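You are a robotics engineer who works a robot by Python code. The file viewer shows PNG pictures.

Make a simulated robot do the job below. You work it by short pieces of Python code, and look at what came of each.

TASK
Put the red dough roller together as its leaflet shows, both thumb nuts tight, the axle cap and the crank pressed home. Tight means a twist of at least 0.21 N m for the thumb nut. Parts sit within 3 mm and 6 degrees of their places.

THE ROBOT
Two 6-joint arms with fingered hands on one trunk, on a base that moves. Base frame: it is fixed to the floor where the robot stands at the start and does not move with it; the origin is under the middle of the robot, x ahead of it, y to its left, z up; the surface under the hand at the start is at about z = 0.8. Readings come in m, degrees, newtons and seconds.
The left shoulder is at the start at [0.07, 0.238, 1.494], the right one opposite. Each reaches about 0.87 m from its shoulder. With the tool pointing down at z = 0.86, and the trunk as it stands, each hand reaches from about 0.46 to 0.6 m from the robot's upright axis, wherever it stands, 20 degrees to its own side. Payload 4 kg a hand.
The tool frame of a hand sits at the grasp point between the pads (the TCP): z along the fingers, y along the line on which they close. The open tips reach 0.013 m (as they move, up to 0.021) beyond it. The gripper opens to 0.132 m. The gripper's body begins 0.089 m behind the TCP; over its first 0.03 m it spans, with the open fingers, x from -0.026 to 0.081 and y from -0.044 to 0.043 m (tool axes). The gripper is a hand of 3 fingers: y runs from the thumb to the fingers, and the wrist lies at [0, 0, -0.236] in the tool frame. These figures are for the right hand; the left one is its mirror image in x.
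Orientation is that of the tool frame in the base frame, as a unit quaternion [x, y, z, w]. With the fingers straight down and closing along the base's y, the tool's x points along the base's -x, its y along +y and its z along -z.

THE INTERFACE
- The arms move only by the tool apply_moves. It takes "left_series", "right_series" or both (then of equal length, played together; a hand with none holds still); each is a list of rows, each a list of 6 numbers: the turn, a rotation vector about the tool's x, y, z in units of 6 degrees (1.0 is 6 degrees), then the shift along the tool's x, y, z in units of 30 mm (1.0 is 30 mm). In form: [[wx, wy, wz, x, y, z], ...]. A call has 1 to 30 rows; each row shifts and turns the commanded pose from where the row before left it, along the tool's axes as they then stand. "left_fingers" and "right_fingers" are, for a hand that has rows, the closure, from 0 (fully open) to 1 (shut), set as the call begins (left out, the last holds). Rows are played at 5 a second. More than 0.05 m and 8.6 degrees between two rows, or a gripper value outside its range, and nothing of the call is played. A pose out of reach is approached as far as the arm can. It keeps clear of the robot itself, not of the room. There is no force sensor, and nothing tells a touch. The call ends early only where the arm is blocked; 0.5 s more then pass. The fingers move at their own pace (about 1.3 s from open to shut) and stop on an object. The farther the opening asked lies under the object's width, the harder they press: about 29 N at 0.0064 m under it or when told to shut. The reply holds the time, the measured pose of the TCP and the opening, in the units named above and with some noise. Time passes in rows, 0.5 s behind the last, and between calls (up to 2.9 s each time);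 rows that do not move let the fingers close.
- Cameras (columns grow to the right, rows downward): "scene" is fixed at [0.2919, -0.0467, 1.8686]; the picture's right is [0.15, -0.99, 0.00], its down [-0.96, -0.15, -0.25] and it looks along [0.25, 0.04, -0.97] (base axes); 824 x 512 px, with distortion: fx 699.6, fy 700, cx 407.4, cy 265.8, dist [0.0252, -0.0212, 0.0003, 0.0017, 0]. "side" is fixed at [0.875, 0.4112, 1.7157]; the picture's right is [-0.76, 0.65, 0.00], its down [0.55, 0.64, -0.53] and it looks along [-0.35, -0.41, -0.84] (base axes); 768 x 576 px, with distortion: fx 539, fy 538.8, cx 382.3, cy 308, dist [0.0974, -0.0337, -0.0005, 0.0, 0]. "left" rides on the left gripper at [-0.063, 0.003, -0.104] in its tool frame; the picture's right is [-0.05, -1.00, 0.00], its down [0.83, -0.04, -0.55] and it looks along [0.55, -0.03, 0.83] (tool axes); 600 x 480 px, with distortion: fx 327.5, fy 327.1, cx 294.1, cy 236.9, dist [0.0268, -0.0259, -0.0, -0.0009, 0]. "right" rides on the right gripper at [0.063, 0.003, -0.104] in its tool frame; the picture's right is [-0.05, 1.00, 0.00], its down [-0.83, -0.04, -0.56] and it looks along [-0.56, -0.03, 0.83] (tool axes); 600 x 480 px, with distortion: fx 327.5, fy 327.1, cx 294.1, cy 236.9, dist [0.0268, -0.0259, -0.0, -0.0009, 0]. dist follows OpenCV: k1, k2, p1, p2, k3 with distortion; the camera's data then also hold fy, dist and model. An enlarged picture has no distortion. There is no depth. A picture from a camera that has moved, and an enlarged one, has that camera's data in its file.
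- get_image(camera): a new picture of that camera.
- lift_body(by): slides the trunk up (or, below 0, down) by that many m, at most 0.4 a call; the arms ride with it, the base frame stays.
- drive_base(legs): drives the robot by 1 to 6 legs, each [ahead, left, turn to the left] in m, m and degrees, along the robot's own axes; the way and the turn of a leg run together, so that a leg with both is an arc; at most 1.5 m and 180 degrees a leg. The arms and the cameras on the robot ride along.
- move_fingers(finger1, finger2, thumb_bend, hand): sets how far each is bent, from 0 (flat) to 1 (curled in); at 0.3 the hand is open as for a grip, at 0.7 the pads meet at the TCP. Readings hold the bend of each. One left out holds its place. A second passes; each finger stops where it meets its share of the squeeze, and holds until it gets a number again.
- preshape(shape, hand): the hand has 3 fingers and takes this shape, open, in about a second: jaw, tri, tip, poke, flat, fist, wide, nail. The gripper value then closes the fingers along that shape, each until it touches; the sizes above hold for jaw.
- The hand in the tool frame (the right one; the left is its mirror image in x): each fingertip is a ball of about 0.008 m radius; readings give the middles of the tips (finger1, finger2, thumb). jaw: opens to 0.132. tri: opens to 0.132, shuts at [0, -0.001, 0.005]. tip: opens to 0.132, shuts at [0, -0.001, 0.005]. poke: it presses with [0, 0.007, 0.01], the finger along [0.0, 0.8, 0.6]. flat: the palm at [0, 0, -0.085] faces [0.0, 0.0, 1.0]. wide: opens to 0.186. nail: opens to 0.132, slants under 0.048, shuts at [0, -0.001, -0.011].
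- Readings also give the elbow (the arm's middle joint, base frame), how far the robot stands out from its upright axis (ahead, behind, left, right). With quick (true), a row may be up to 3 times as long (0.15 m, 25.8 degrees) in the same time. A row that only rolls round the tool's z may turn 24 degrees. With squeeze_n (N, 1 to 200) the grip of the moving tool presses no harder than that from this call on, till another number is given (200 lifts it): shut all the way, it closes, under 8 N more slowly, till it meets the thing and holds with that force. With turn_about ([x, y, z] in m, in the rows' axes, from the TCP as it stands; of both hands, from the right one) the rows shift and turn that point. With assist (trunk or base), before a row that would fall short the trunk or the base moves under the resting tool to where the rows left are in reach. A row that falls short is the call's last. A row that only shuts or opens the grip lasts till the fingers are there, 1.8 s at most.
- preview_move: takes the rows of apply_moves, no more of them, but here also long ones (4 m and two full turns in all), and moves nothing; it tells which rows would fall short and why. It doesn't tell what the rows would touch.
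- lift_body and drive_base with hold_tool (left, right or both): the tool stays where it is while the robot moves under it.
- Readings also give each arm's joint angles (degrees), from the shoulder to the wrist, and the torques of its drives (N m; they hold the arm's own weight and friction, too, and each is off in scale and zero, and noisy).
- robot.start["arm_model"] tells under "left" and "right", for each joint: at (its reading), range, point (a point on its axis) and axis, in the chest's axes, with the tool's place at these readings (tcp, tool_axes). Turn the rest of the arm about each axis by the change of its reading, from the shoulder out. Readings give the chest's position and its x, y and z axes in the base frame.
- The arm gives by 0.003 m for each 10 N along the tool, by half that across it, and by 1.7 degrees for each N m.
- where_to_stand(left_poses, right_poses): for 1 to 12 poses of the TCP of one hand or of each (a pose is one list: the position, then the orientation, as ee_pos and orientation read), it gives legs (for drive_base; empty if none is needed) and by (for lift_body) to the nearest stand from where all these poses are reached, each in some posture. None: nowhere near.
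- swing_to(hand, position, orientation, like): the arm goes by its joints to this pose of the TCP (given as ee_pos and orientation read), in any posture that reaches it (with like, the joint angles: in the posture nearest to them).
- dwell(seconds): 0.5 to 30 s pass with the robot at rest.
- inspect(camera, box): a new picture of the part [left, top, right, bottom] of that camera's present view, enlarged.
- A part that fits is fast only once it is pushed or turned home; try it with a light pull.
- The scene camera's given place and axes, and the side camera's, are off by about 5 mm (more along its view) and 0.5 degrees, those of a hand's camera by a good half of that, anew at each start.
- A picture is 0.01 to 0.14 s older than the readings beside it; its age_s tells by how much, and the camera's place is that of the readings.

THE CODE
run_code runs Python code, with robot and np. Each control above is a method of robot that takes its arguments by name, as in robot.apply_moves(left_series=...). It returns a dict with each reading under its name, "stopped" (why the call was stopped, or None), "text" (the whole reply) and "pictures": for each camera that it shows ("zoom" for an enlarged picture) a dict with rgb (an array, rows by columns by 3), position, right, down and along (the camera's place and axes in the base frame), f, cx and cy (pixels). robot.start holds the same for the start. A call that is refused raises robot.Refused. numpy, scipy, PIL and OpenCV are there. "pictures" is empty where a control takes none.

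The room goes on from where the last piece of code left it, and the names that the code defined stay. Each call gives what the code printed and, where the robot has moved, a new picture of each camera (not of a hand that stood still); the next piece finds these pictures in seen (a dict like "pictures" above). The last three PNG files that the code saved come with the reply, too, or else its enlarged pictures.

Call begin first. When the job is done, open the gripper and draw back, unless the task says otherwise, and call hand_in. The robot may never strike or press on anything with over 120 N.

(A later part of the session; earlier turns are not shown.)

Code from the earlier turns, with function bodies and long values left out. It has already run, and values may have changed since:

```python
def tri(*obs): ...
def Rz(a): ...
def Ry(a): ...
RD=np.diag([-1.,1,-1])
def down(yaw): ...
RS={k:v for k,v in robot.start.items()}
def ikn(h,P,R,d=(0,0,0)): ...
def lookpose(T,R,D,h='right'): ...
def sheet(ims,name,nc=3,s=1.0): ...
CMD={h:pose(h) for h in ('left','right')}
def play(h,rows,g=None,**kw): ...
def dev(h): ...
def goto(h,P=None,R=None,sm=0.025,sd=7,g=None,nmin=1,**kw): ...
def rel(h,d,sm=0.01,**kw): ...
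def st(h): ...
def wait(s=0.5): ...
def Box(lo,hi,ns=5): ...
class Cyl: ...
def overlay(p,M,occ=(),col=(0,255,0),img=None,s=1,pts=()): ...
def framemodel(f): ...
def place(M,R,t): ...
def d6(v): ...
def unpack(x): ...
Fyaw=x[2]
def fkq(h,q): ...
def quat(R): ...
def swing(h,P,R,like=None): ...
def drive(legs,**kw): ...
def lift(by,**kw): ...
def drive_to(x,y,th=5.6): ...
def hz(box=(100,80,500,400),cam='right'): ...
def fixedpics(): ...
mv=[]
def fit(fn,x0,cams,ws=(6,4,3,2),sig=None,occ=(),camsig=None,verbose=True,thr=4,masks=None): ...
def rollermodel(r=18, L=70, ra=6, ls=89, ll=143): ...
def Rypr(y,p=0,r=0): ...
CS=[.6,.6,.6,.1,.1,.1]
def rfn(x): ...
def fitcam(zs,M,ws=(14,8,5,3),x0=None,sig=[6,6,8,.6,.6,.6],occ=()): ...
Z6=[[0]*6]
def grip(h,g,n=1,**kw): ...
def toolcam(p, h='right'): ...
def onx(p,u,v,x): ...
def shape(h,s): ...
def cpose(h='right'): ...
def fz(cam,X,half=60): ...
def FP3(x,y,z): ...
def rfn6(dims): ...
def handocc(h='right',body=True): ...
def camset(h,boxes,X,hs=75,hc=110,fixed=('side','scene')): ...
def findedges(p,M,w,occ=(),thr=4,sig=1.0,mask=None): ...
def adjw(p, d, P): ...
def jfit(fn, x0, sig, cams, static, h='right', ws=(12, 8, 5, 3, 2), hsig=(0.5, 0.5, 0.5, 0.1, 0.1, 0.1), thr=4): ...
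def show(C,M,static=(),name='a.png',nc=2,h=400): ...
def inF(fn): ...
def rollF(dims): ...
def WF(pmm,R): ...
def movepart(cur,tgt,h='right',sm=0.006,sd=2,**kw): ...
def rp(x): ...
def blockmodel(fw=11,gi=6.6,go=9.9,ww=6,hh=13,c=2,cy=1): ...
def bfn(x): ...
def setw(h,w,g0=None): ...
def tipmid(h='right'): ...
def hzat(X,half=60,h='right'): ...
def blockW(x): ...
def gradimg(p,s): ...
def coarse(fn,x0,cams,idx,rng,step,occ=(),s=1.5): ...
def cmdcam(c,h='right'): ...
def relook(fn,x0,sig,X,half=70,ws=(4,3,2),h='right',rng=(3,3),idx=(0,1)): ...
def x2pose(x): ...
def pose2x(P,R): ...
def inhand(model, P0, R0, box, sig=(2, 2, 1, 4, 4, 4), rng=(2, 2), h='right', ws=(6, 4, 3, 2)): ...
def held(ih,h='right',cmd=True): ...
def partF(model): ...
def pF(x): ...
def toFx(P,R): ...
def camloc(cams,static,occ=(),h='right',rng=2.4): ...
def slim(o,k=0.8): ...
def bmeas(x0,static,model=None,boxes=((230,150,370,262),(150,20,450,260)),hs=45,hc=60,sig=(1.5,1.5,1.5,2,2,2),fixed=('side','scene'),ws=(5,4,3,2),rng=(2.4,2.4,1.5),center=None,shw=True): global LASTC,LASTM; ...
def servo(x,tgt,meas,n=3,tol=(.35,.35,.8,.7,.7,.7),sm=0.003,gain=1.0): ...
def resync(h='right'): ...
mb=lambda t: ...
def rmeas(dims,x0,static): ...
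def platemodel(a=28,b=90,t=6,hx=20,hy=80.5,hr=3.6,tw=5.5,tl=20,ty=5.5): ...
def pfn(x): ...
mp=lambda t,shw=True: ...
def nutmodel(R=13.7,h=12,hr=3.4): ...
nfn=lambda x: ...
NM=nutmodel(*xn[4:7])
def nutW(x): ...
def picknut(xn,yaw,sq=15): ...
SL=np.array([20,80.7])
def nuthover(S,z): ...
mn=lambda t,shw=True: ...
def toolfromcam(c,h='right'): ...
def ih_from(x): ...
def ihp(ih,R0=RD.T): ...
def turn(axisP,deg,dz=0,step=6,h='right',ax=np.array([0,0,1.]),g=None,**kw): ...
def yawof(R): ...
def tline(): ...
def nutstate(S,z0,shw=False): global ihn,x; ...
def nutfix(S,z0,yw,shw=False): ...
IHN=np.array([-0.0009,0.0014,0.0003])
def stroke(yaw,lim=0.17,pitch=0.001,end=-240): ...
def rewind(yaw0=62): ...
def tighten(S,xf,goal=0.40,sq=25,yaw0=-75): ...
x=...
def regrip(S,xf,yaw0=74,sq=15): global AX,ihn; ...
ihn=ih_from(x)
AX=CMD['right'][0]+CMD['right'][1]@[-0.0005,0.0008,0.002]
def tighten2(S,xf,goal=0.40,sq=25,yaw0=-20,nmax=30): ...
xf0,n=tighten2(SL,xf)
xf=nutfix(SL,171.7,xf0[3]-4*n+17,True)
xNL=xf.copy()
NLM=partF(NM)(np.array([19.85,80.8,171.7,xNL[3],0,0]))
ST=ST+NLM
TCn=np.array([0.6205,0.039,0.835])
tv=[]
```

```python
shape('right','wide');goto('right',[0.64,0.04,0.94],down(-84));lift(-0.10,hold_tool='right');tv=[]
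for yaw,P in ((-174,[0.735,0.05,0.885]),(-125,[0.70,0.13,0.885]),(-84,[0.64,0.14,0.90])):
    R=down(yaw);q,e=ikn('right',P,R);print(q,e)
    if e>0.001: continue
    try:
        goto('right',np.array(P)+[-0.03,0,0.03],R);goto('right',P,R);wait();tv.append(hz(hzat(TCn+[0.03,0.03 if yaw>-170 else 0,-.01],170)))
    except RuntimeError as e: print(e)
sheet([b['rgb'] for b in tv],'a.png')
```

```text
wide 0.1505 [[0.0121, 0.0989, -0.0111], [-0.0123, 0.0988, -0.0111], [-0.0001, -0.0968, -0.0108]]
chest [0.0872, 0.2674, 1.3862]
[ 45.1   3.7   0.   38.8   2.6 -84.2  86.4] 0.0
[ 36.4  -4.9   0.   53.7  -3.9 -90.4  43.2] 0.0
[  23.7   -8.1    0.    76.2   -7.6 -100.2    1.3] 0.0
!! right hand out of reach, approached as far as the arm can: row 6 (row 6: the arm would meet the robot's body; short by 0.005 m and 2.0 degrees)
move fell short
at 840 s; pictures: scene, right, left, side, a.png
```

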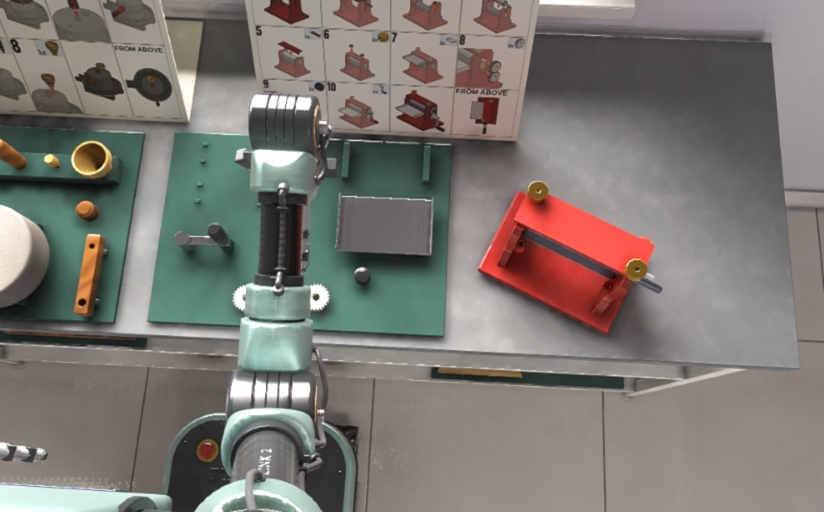

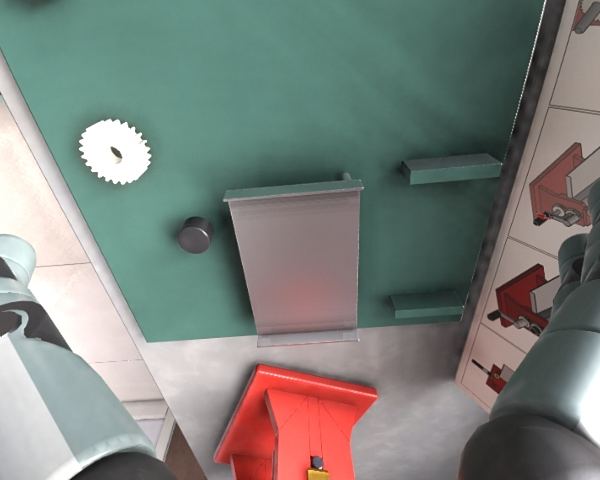

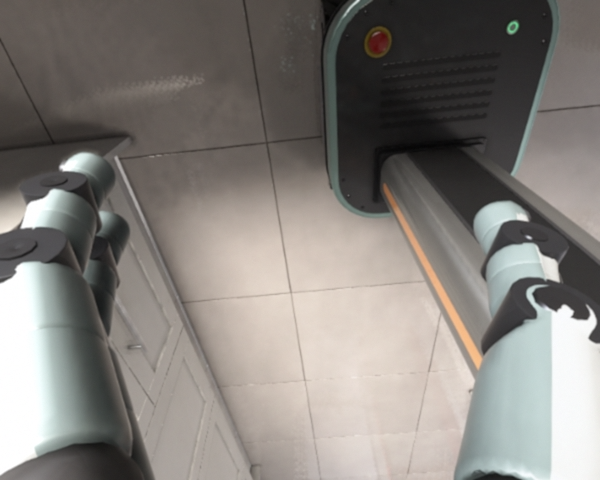

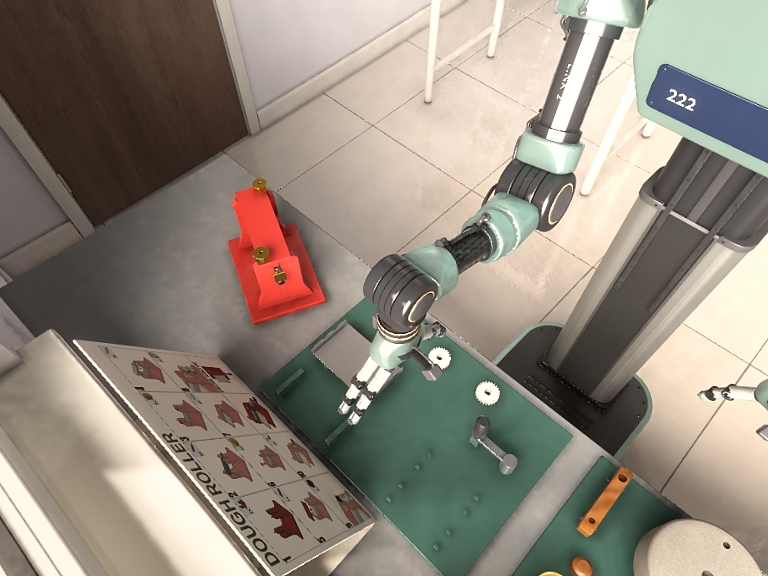

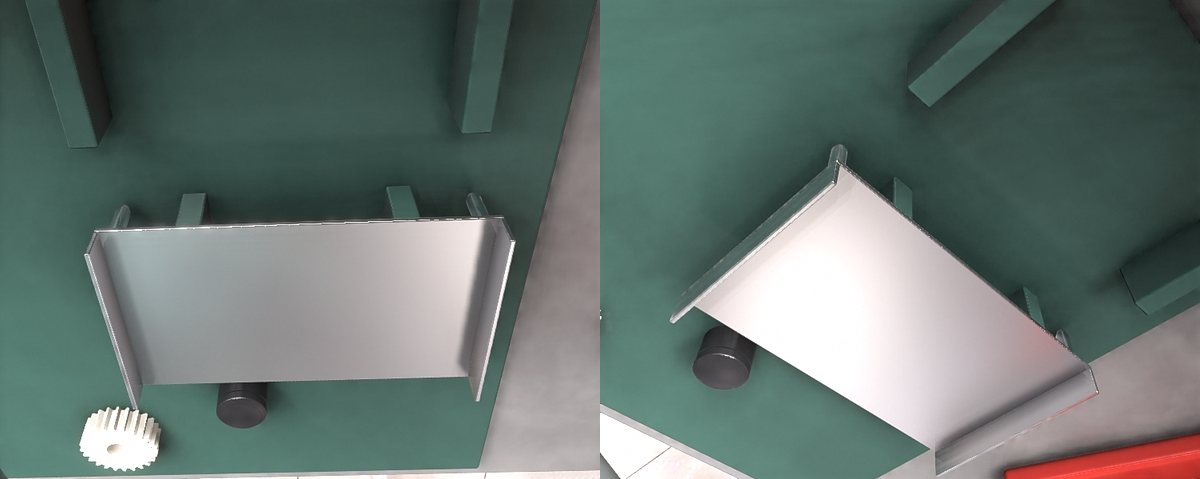

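```python
wait();tv.append(hz(hzat(TCn+[0.0,0.06,-.01],130)))
def traymodel(a=44.5,b=72,t=1.5,h=12,px=38,pl=21,pr=2.8,py=68,tr=1.5):
    # origin: middle of the floor's top; pins at +x
    k=1e-3;M=[Box([-a*k,-b*k,-t*k],[a*k,b*k,0],ns=12)]
    for s in (1,-1):
        M.append(Box([-a*k,s*(b-tr)*k,-t*k],[a*k,s*b*k,h*k],ns=8));M.append(Cyl([px*k,s*py*k,-t*k],[px*k,s*py*k,-pl*k],pr*k,rims=(1,),nr=10,ns=10))
    return M
for n,o in [('pinL',[(0,126,209),(1,238,149),]),('pinR',[(0,472,197),(1,461,333)]),('rimFL',[(0,85,255),(1,235,182)]),('rimFR',[(0,515,241),(1,498,393)]),('rimNL',[(0,134,409),(1,71,321)]),('floorFL',[(0,95,231),(1,239,163)]),('floorNL',[(0,142,385),(1,95,307)])]:
    X_,e=tri(*[(tv[i],u,v) for i,u,v in o]);print(n,((X_-TCn)@Rz(5.7))*1000,e)
tfn=lambda x: place(traymodel(*x[4:12]),Rz(x[3]),x[:3]/1000)
xt0=np.array([620.5,39,829.5,5.7,44.5,72,1.5,12,38,21,2.8,68])
xt,M,C=fit(tfn,xt0,tv+[mv[0],mv[2],mv[1]],ws=(6,5,4,3,2),camsig=CS,sig=[2,2,2,1,1,1,.5,2,3,3,.4,.5]);print(xt);show(C[:3],M,nc=3,h=480)
```

```text
pinL [ 37.9168  67.3331 -26.0103] [0.0003, 0.0003]
pinR [ 38.8085 -67.7537 -25.1697] [0.0002, 0.0002]
rimFL [46.2267 71.633   8.5365] [0.0001, 0.0001]
rimFR [ 44.8078 -72.6244   6.7629] [0.0, 0.0]
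rimNL [-41.6533  71.6859   7.9519] [0.0, 0.0]
floorFL [46.2555 71.3636 -3.1368] [0.0005, 0.0005]
floorNL [-34.4531  68.0199   2.5045] [0.0007, 0.0007]
n [221, 232, 163, 186, 187, 243] med [0.28, 0.29, 0.45, 0.39, 0.33, 0.22]
[620.9825  39.0932 829.4892   5.714   44.5715  72.7833   0.7129  12.0263  37.7014  18.3569   2.928   67.8266]
at 840 s; pictures: scene, side, a.png
```

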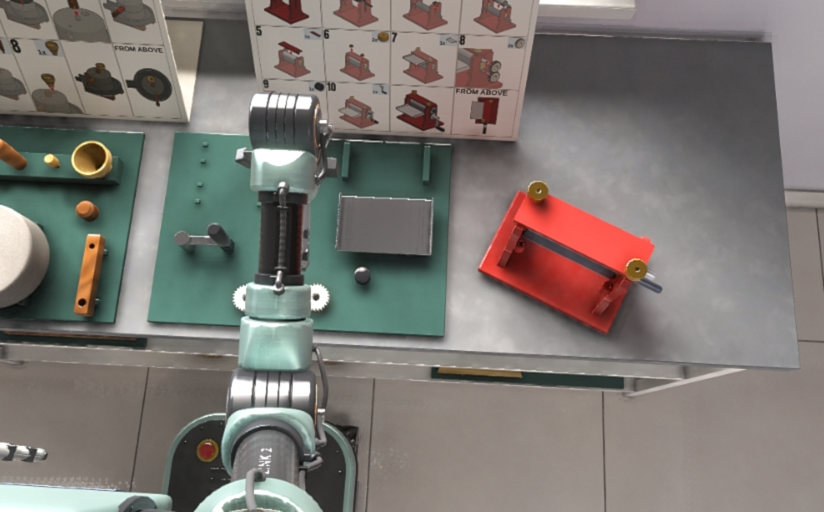

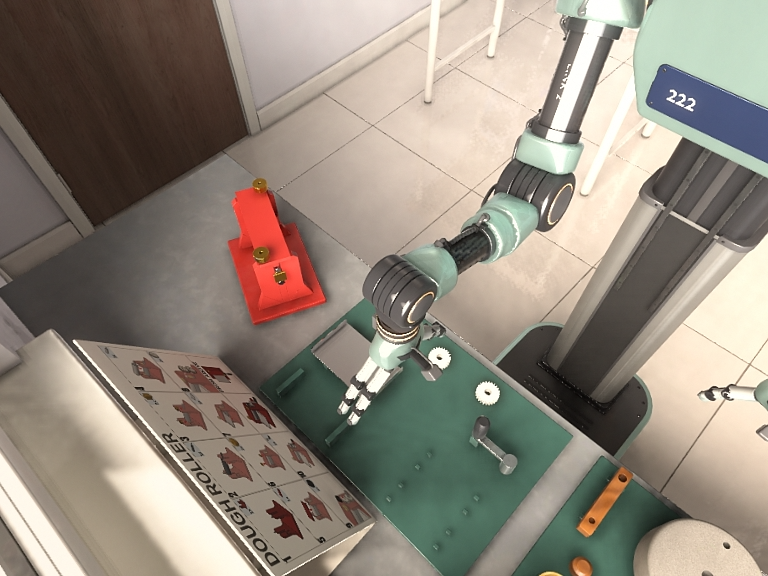

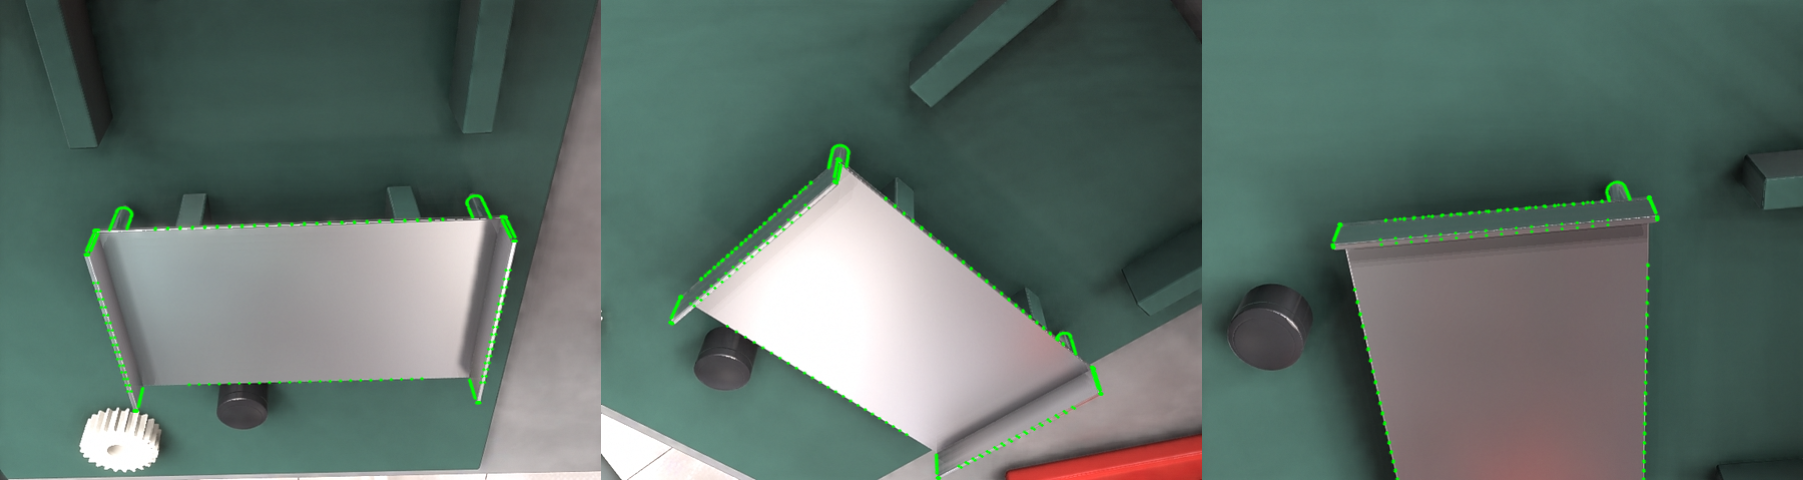

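```python
TD=xt[4:12].copy();TD[2]=1.5;TD[5]=19.5;TM=traymodel(*TD)
Tc=xt[:3]/1000;Rg=down(xt[3])
goto('right',Tc+[0,0.03,0.08],down(-50));goto('right',Tc+[0,0,0.06],Rg)
for g in (0.0,0.1,0.18,0.25,0.1): grip('right',g,3)
```

```text
g 0.0 w 0.185 tips [[0.0127, 0.1017, -0.0119], [-0.0113, 0.1009, -0.0121], [0.0001, -0.1017, -0.0167]] bend [0.03, 0.03, 0.0]
g 0.1 w 0.1672 tips [[0.0129, 0.0906, -0.0054], [-0.012, 0.0913, -0.0057], [0.0001, -0.0916, -0.0063]] bend [0.14, 0.14, 0.01]
g 0.18 w 0.1547 tips [[0.0121, 0.0835, -0.0013], [-0.0117, 0.0842, -0.0018], [0.0003, -0.0848, -0.0017]] bend [0.21, 0.21, 0.14]
g 0.25 w 0.1348 tips [[0.0125, 0.0767, 0.0027], [-0.0127, 0.0766, 0.004], [0.0002, -0.0789, 0.0016]] bend [0.27, 0.27, 0.3]
g 0.1 w 0.1667 tips [[0.0118, 0.0913, -0.0057], [-0.0124, 0.0922, -0.0063], [-0.0001, -0.0925, -0.0077]] bend [0.14, 0.13, 0.0]
at 855 s; pictures: scene, right, side
```

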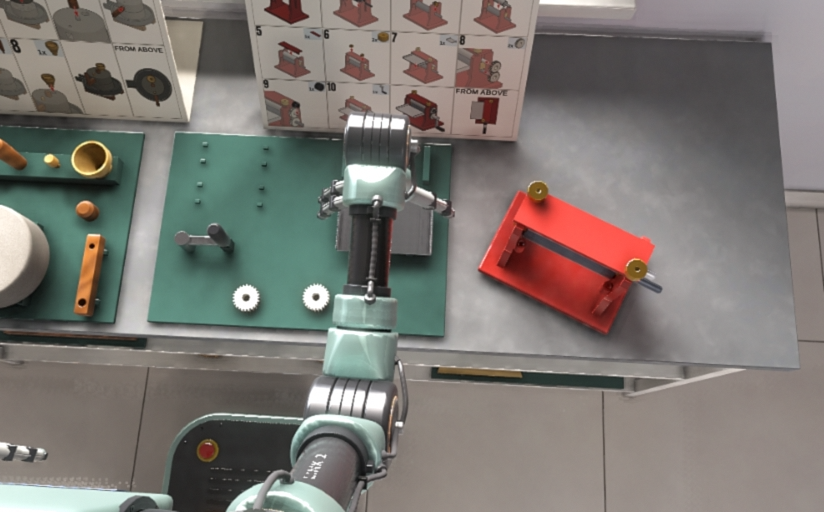

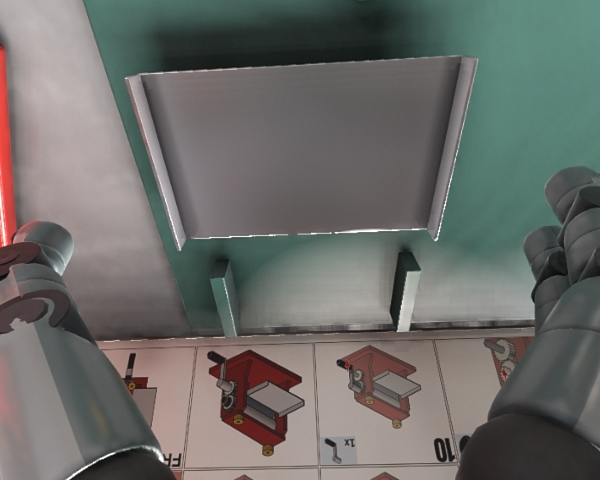

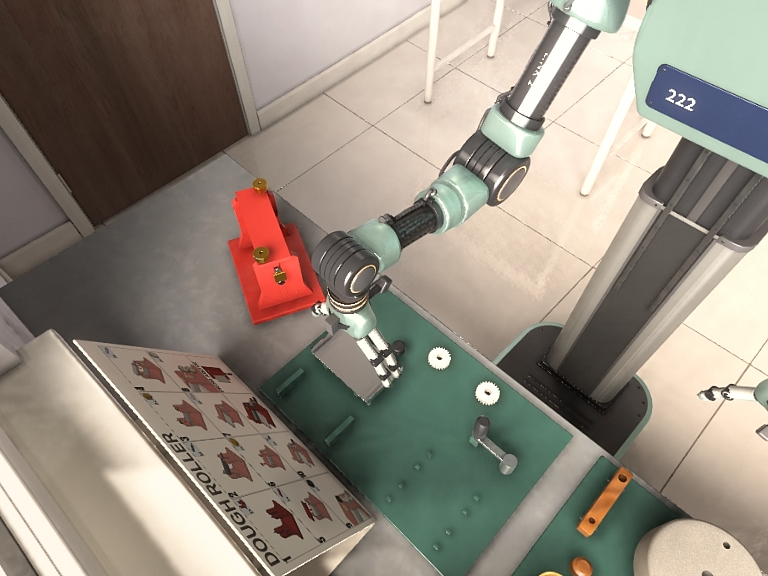

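```python
def trayW(x): return place(TM,Rypr(*x[3:6]),x[:3]/1000)
resync();G=Tc+Rz(xt[3])@[-0.002,0,0]+[0,0,0.0085]
goto('right',G+[0,0,0.025],Rg,sm=0.01);wait();x0=np.r_[xt[:4],0,0]
x,M,C=relook(trayW,x0,[2,2,.3,1,.01,.01],Tc,half=295,rng=(4,4));print(x-x0)
G[:2]+=(x-x0)[:2]/1000;Rg=down(x[3]);goto('right',G,Rg,sm=0.006);wait();st('right')
grip('right',1.0,squeeze_n=15);wait(1);a=hz((0,0,600,480))
rel('right',[0,0,0.03],sm=0.004);wait();st('right');print(RS['right_fingertips'])
ih,M,C=inhand(TM,np.array([-0.002,0.0,0.0085]),RD.T,(0,0,600,480),sig=(2,2,2,4,4,4),rng=(4,4),ws=(10,6,4,3,2));show(C,M,name='b.png',h=480)
```

```text
n [184] med [0.25]
[-0.3889 -0.0095 -0.02    0.1067 -0.0002  0.    ]
right P [0.6183 0.0396 0.8384] eul [ 6.  -0.1  0.2] dev [-0.3  0.7  0.4] [ 0.23 -0.1   0.14] w 0.1667 q [16.9, 5.1, 0.0, 75.5, 5.2, -92.4, -91.9] tq [8.59, 2.86, 0.33, 3.98, 0.09, 0.09, -0.05]
g 1.0 w 0.146 tips [[0.012, 0.0796, 0.0012], [-0.0121, 0.0804, 0.0022], [0.0001, -0.0814, 0.0002]] bend [0.24, 0.24, 0.2]
right P [0.6187 0.0398 0.8682] eul [ 5.8 -0.1  0.3] dev [0.1 0.9 0.2] [ 0.35 -0.1   0.02] w 0.1462 q [16.9, 5.6, 0.0, 80.9, 5.7, -97.8, -91.5] tq [9.56, 2.71, 0.27, 4.24, 0.06, 0.11, -0.04]
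[[0.0118, 0.0801, 0.0017], [-0.0121, 0.0804, 0.0022], [-0.0001, -0.0816, 0.0006]]
n [139] med [0.6]
in hand [-2.4375 -1.2472 10.5503  1.6794 -1.0263  0.2856]
at 863 s; pictures: scene, right, side, b.png
```

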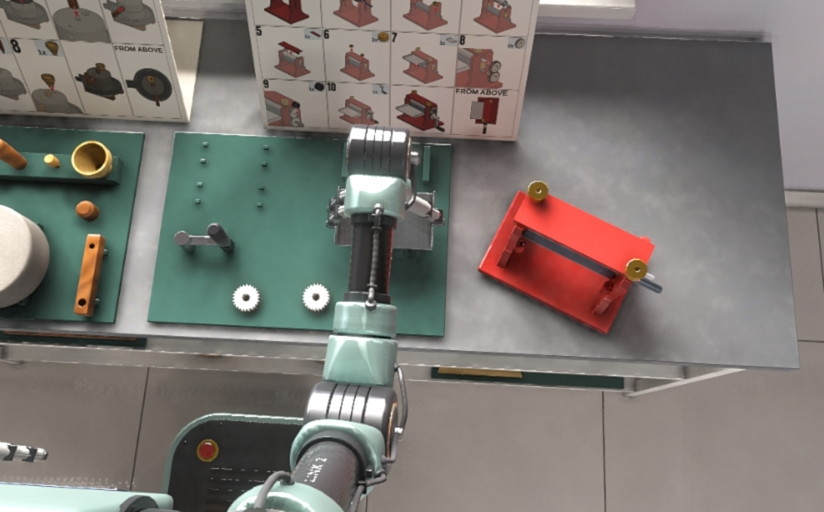

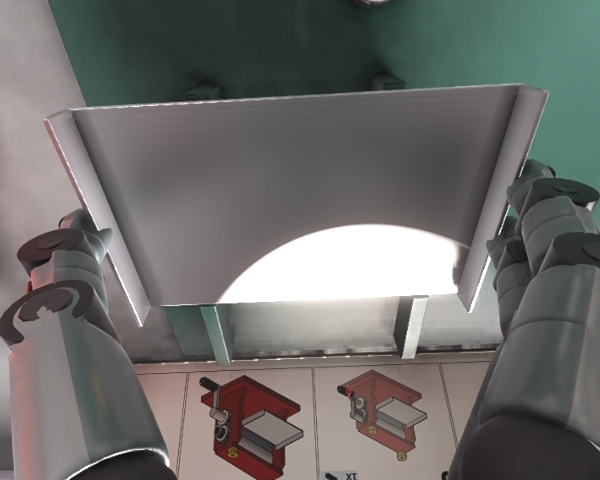

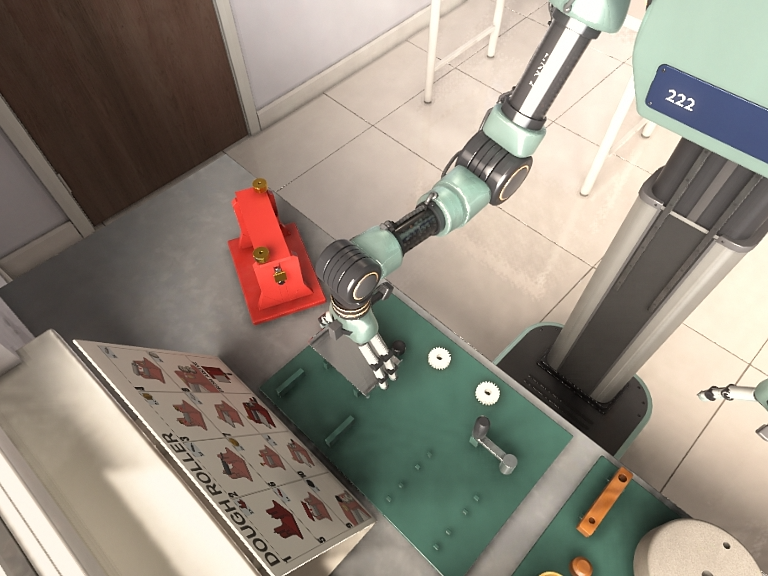

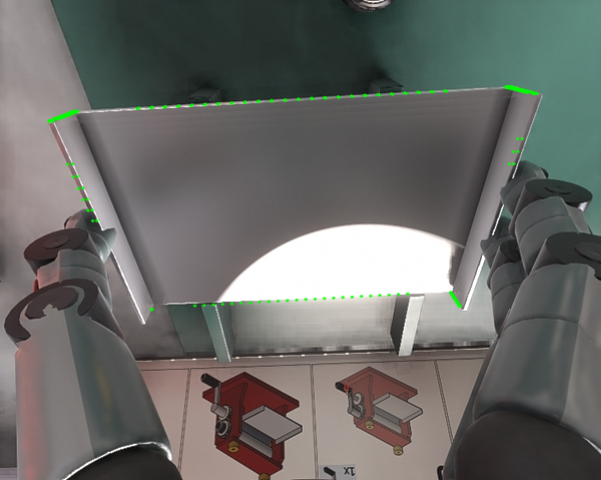

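```python
rel('right',[0,0,0.05],sm=0.008);lift(0.098);goto('right',[0.55,0.03,1.02],down(-19),sm=0.01,sd=3)
drive_to(0.03,0.03)
ih,M,C=inhand(TM,ih[0],ih[1],(0,0,600,480),sig=(2,2,2,4,4,4),rng=(4,4),ws=(10,6,4,3,2));print(ihp(ih))
movepart(held(ih),WF([-110,0,200],np.eye(3)),sm=0.01,sd=3);wait();resync();movepart(held(ih),WF([-100,0,121],np.eye(3)),sm=0.008);wait();st('right')
mt=lambda t,shw=True: bmeas(t,ST,TM,boxes=((0,30,600,480),(100,200,500,480)),hs=65,hc=90,sig=(2,2,2,1,2,2),rng=(3,3,2),shw=shw)
x=mt([-100,0,121,0,0,0])
```

```text
chest [0.089, 0.2675, 1.4821]
base [0.0308, 0.0307, 5.0]
n [143] med [0.34]
in hand [-2.2514 -0.4722 11.4466 -0.4027  1.67    0.3231]
[-2.25 -0.47 11.45  1.28  0.65  0.59]
right P [ 0.5115 -0.2085  0.9325] eul [-18.3  -0.4   1.6] dev [-2.7 -0.9  0.1] [0.35 0.11 0.1 ] w 0.1446 q [6.5, 7.8, 0.0, 88.6, 9.2, -94.1, -66.6] tq [7.27, 2.93, 0.18, 4.26, 0.13, 0.12, -0.05]
camloc [ 0.52 -0.   -0.01 -0.05 -0.02  0.03] [181, 165]
n [174, 53, 202, 93] med [0.47, 0.22, 0.31, 0.43] cam [ 0.05  0.05 -0.02 -0.    0.    0.01] sd [0.05 0.07 0.14 0.04 0.18 0.1 ]
part [-102.03   -0.46  122.62    0.58    1.91    1.06]
at 878 s; pictures: scene, right, left, side, a.png
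```

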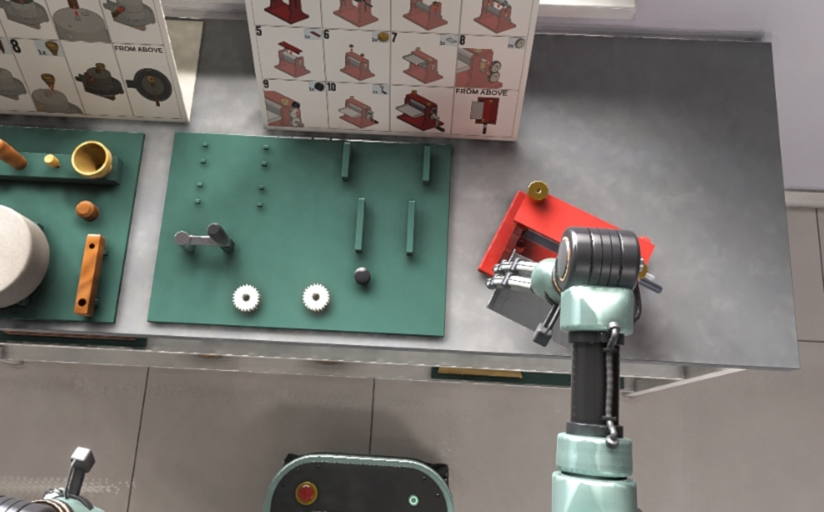

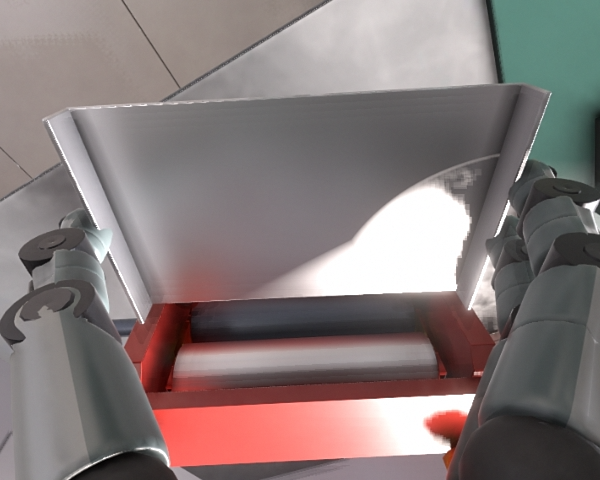

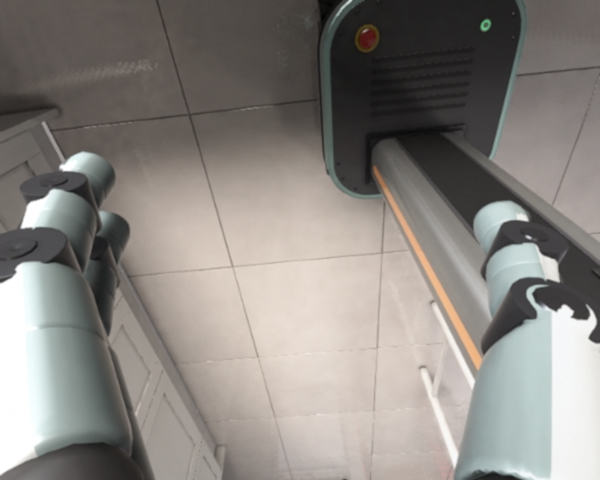

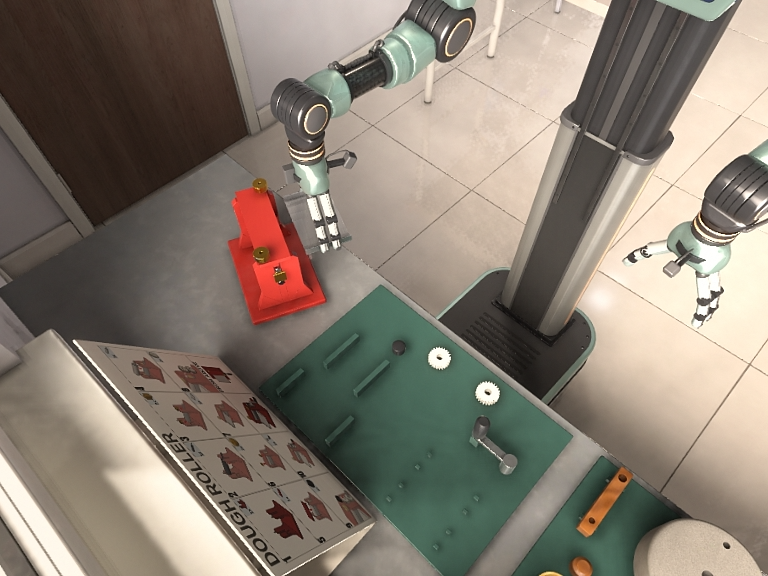

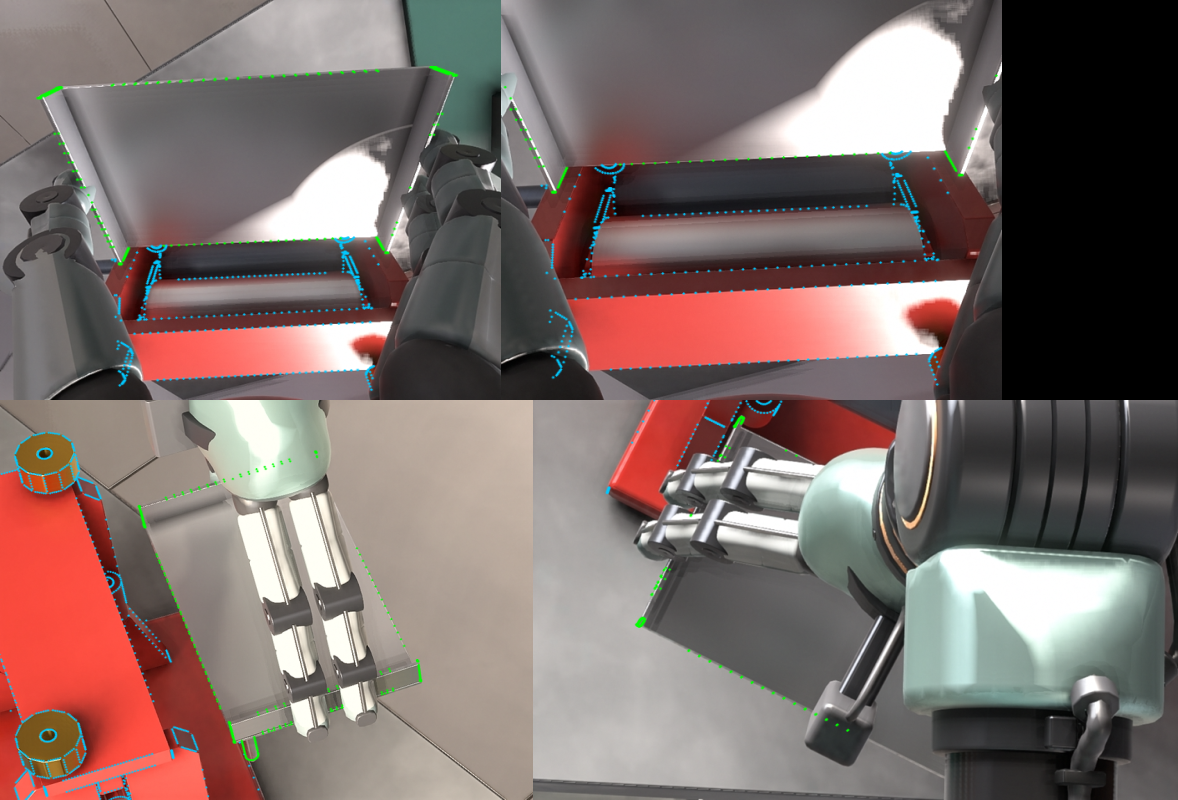

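```python
x=servo(x,[-90,0,119.5,0,0,0],lambda t: mt(t,False),n=2,tol=(1,.5,1,.3,.7,.5),gain=.7)
x=servo(x,[-69.7,0,118,0,0,0],lambda t: mt(t,False),n=3,tol=(.4,.4,1,.25,.7,.5),gain=.6);show(LASTC,LASTM,ST)
```

```text
camloc [ 0.21  0.76 -0.8  -0.07  0.01  0.11] [146, 137]
n [169, 49, 192, 103] med [0.25, 0.2, 0.34, 0.66] cam [ 0.13  0.04 -0.04 -0.    0.   -0.  ] sd [0.06 0.08 0.14 0.04 0.19 0.11]
part [-89.78   0.63 119.67  -0.03   0.04  -0.16]
camloc [ 0.24  0.76 -0.88 -0.06  0.    0.1 ] [141, 141]
n [167, 49, 194, 104] med [0.25, 0.23, 0.32, 0.62] cam [ 0.1   0.05 -0.04 -0.    0.    0.  ] sd [0.06 0.08 0.14 0.04 0.19 0.11]
part [-89.7    0.75 119.69  -0.02   0.03  -0.13]
camloc [ 0.16  1.77  0.92 -0.04 -0.05  0.1 ] [94, 91]
n [170, 49, 65, 106] med [0.35, 0.33, 0.39, 0.51] cam [-0.08  0.22  0.07 -0.   -0.    0.01] sd [0.09 0.08 0.15 0.06 0.19 0.12]
part [-69.86  -1.21 117.05  -0.12  -0.42  -0.33]
camloc [ 0.15  0.26  0.54 -0.03 -0.04  0.02] [93, 90]
n [173, 51, 68, 105] med [0.32, 0.3, 0.35, 0.41] cam [ 0.09  0.04 -0.02  0.   -0.    0.  ] sd [0.09 0.08 0.14 0.06 0.2  0.11]
part [-69.53   0.03 117.71  -0.21  -0.25  -0.  ]
at 884 s; pictures: scene, right, side, a.png
```

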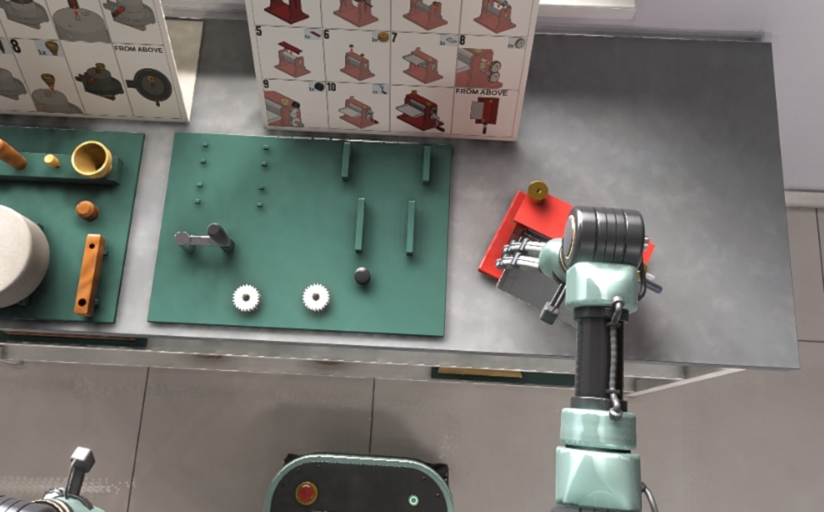

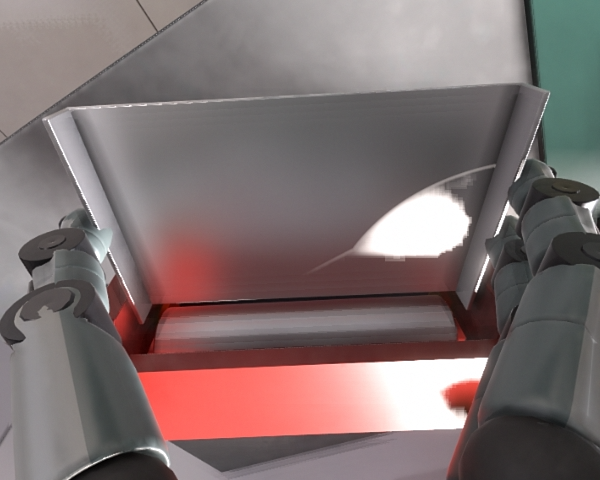

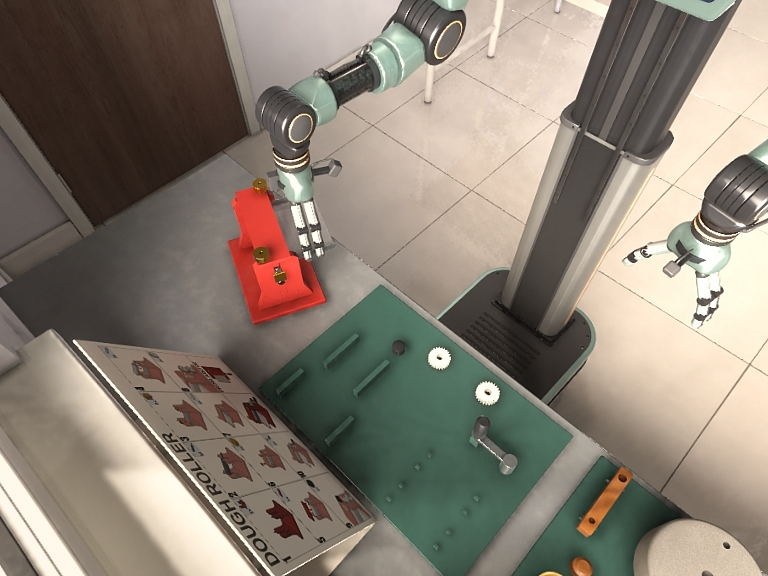

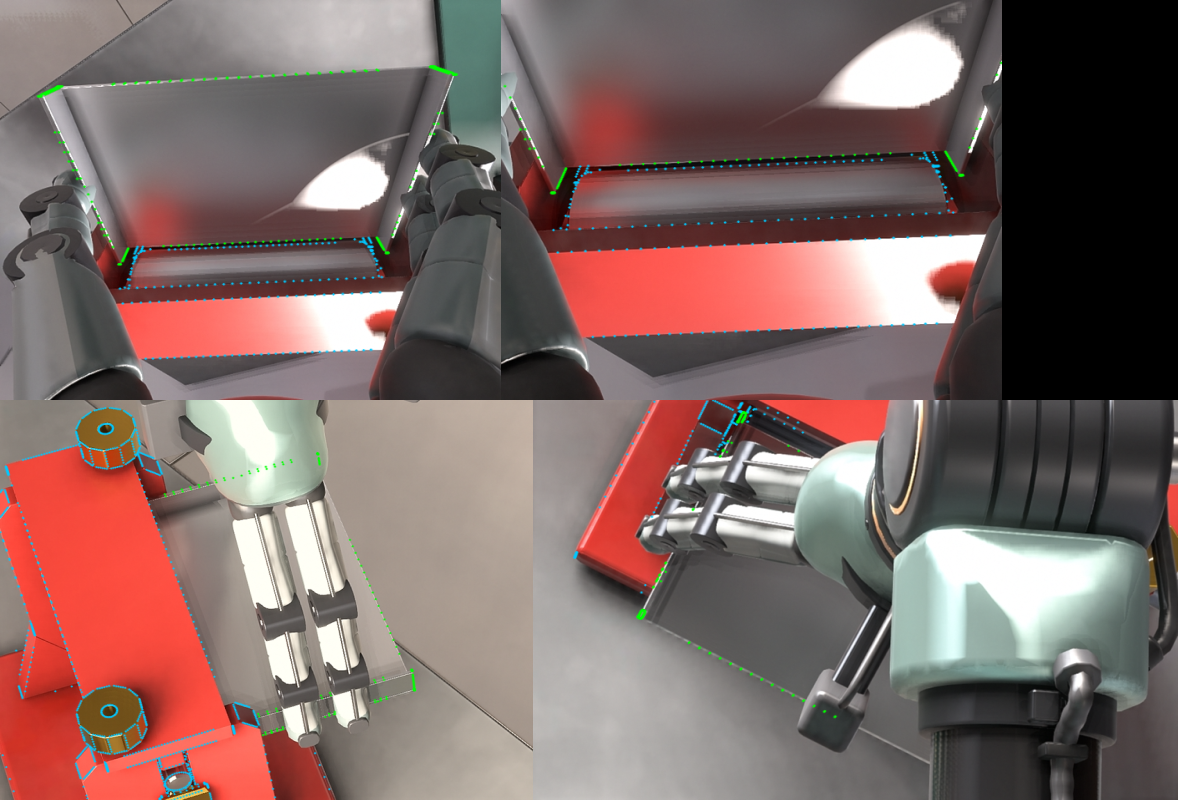

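```python
for zt in (111,104,97,94):
    t=x.copy();t[2]=zt;t[0]=(x[0]-69.7)/2;t[1]*=.5;t[3:]*=.5
    movepart(pF(x),pF(t),sm=0.002);wait();x=mt(t,False);print(RS['right_joint torques'],dev('right'))
    if abs(x[2]-zt)>1.5 or abs(x[4:]).max()>1.5: break
show(LASTC,LASTM,ST)
```

```text
camloc [-0.34  0.19  0.91 -0.06 -0.03  0.02] [101, 101]
n [171, 49, 65, 104] med [0.31, 0.3, 0.41, 0.48] cam [-0.01  0.08  0.04  0.    0.    0.  ] sd [0.09 0.08 0.14 0.06 0.2  0.12]
part [-69.81   0.18 111.49  -0.23  -0.43   0.04]
[7.8, 3.13, 0.41, 4.38, 0.07, 0.15, -0.08] (array([-1.4,  0.8, -1. ]), array([ 0.22,  0.22, -0.16]))
camloc [-0.09  1.49 -0.13 -0.02 -0.06  0.03] [113, 116]
n [177, 55, 68, 108] med [0.33, 0.28, 0.45, 0.45] cam [-0.05  0.13  0.05 -0.   -0.    0.  ] sd [0.09 0.08 0.14 0.06 0.19 0.11]
part [-69.83  -0.2  103.06  -0.17  -0.18   0.11]
[8.14, 3.73, 0.28, 4.24, 0.08, 0.15, 0.0] (array([-2.2,  0.1, -0.5]), array([ 0.17,  0.01, -0.27]))
camloc [-0.23  0.1   0.28 -0.02 -0.07 -0.  ] [96, 94]
n [172, 52, 57, 103] med [0.3, 0.25, 0.65, 0.62] cam [-0.01  0.04  0.01 -0.   -0.    0.  ] sd [0.1  0.09 0.15 0.06 0.19 0.11]
part [-69.69  -0.3   96.93  -0.09   0.03  -0.12]
[8.39, 3.65, 0.61, 4.45, 0.07, 0.04, -0.05] (array([-2. ,  0.3, -1.4]), array([ 0.15,  0.38, -0.36]))
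camloc [ 0.55  0.68  1.05 -0.04 -0.08  0.04] [88, 84]
n [174, 52, 49, 109] med [0.23, 0.3, 0.52, 0.53] cam [ 0.    0.04  0.02 -0.   -0.    0.01] sd [0.09 0.08 0.15 0.06 0.2  0.12]
part [-69.8   -0.3   94.87  -0.06  -0.21   0.  ]
[7.71, 4.16, 0.12, 4.3, 0.07, 0.18, -0.03] (array([-2.3,  0.7, -0.3]), array([ 0.08,  0.3 , -0.4 ]))
at 890 s; pictures: scene, right, side, a.png
```

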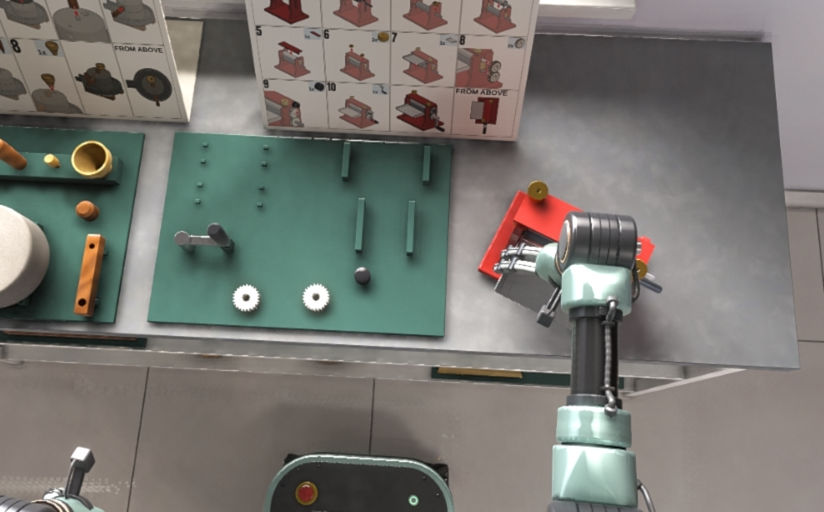

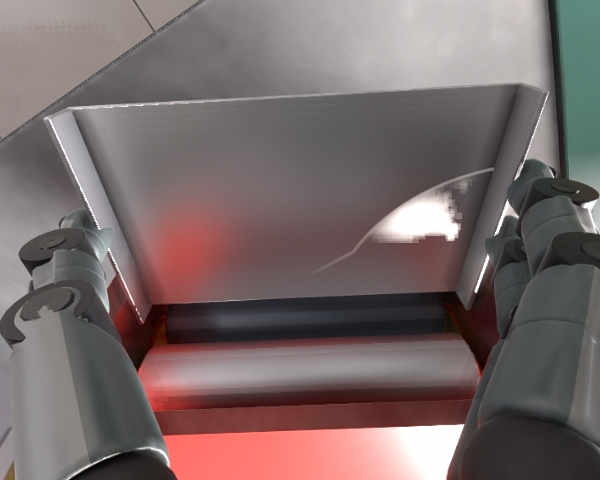

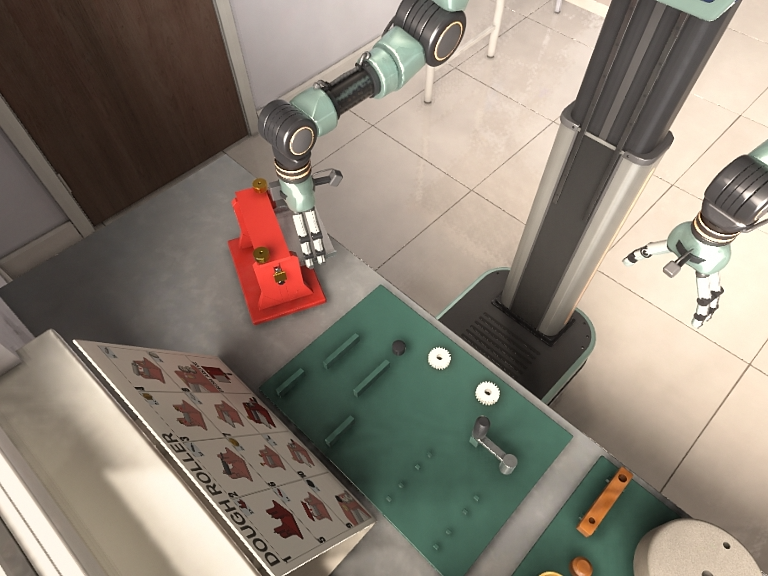

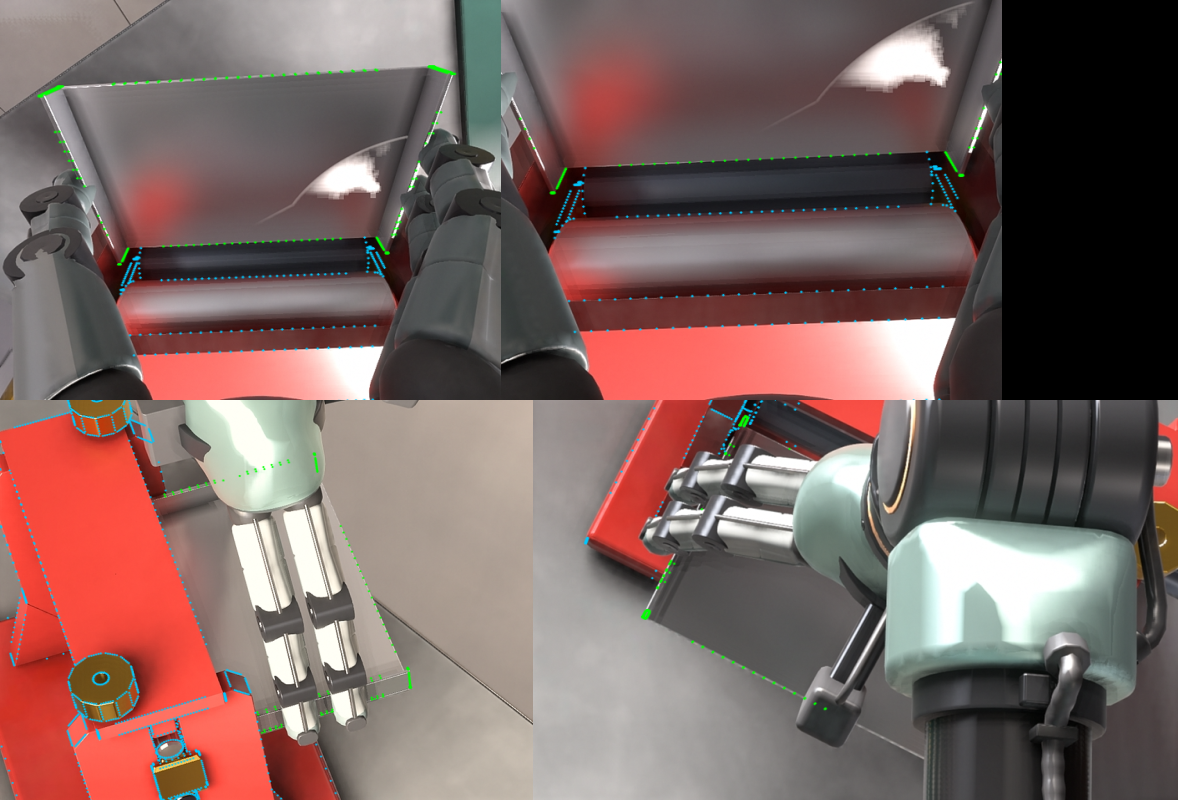

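```python
for k in range(2):
    rel('right',[0,0,-0.001],sm=0.001);wait();x=mt(x,False);print(RS['right_joint torques'],dev('right'))
grip('right',0.08,3);wait();x=mt(x,False)
rel('right',[0,0,0.05],sm=0.008);rel('right',Rz(Fyaw)@[-0.03,0,0.04],sm=0.01);wait()
x=bmeas(x,ST,TM,boxes=((60,0,540,384),),hs=55,hc=80,sig=(2,2,2,1,3,2),rng=(3,3,2));show(LASTC,LASTM,ST,nc=3);xTray=x.copy()
```

```text
camloc [-0.75  0.54  0.15  0.01 -0.08 -0.01] [93, 85]
n [162, 39, 38, 107] med [0.29, 0.23, 0.62, 0.43] cam [-0.03  0.04  0.02  0.   -0.    0.  ] sd [0.1  0.09 0.17 0.06 0.22 0.14]
part [-69.85  -0.23  94.31  -0.02  -1.44   0.19]
[7.26, 3.95, 0.07, 3.73, -0.01, 0.17, -0.05] (array([-3.1,  0.5, -0.9]), array([ 0.08,  0.3 , -0.4 ]))
camloc [-0.74  0.57  0.12  0.01 -0.08 -0.01] [92, 86]
n [159, 36, 46, 108] med [0.28, 0.21, 0.54, 0.46] cam [-0.07  0.04  0.03 -0.   -0.    0.01] sd [0.1  0.08 0.17 0.06 0.22 0.15]
part [-69.95  -0.17  94.04  -0.04  -1.9    0.16]
[7.85, 3.25, 0.43, 4.08, 0.08, 0.45, 0.0] (array([-3.1,  0.7, -0.2]), array([ 0.06,  0.19, -0.4 ]))
g 0.08 w 0.1693 tips [[0.0125, 0.0926, -0.0075], [-0.0116, 0.0935, -0.0083], [0.0001, -0.0946, -0.0091]] bend [0.12, 0.11, 0.0]
camloc [ 0.25  0.8   0.45 -0.03 -0.05  0.05] [87, 85]
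n [161, 34, 52, 112] med [0.24, 0.22, 0.39, 0.57] cam [ 0.02  0.01 -0.   -0.   -0.    0.01] sd [0.09 0.09 0.15 0.06 0.22 0.16]
part [-70.38   0.1   93.46  -0.13  -3.02   0.03]
camloc [ 0.6   0.35  0.15 -0.07  0.02  0.08] [452]
n [185, 80, 79] med [0.46, 0.71, 0.55] cam [ 0.02 -0.02 -0.01 -0.01  0.    0.01] sd [0.11 0.09 0.18 0.08 0.35 0.13]
part [-70.68   0.04  92.59  -0.2   -3.78  -0.17]
at 897 s; pictures: scene, right, side, a.png
```

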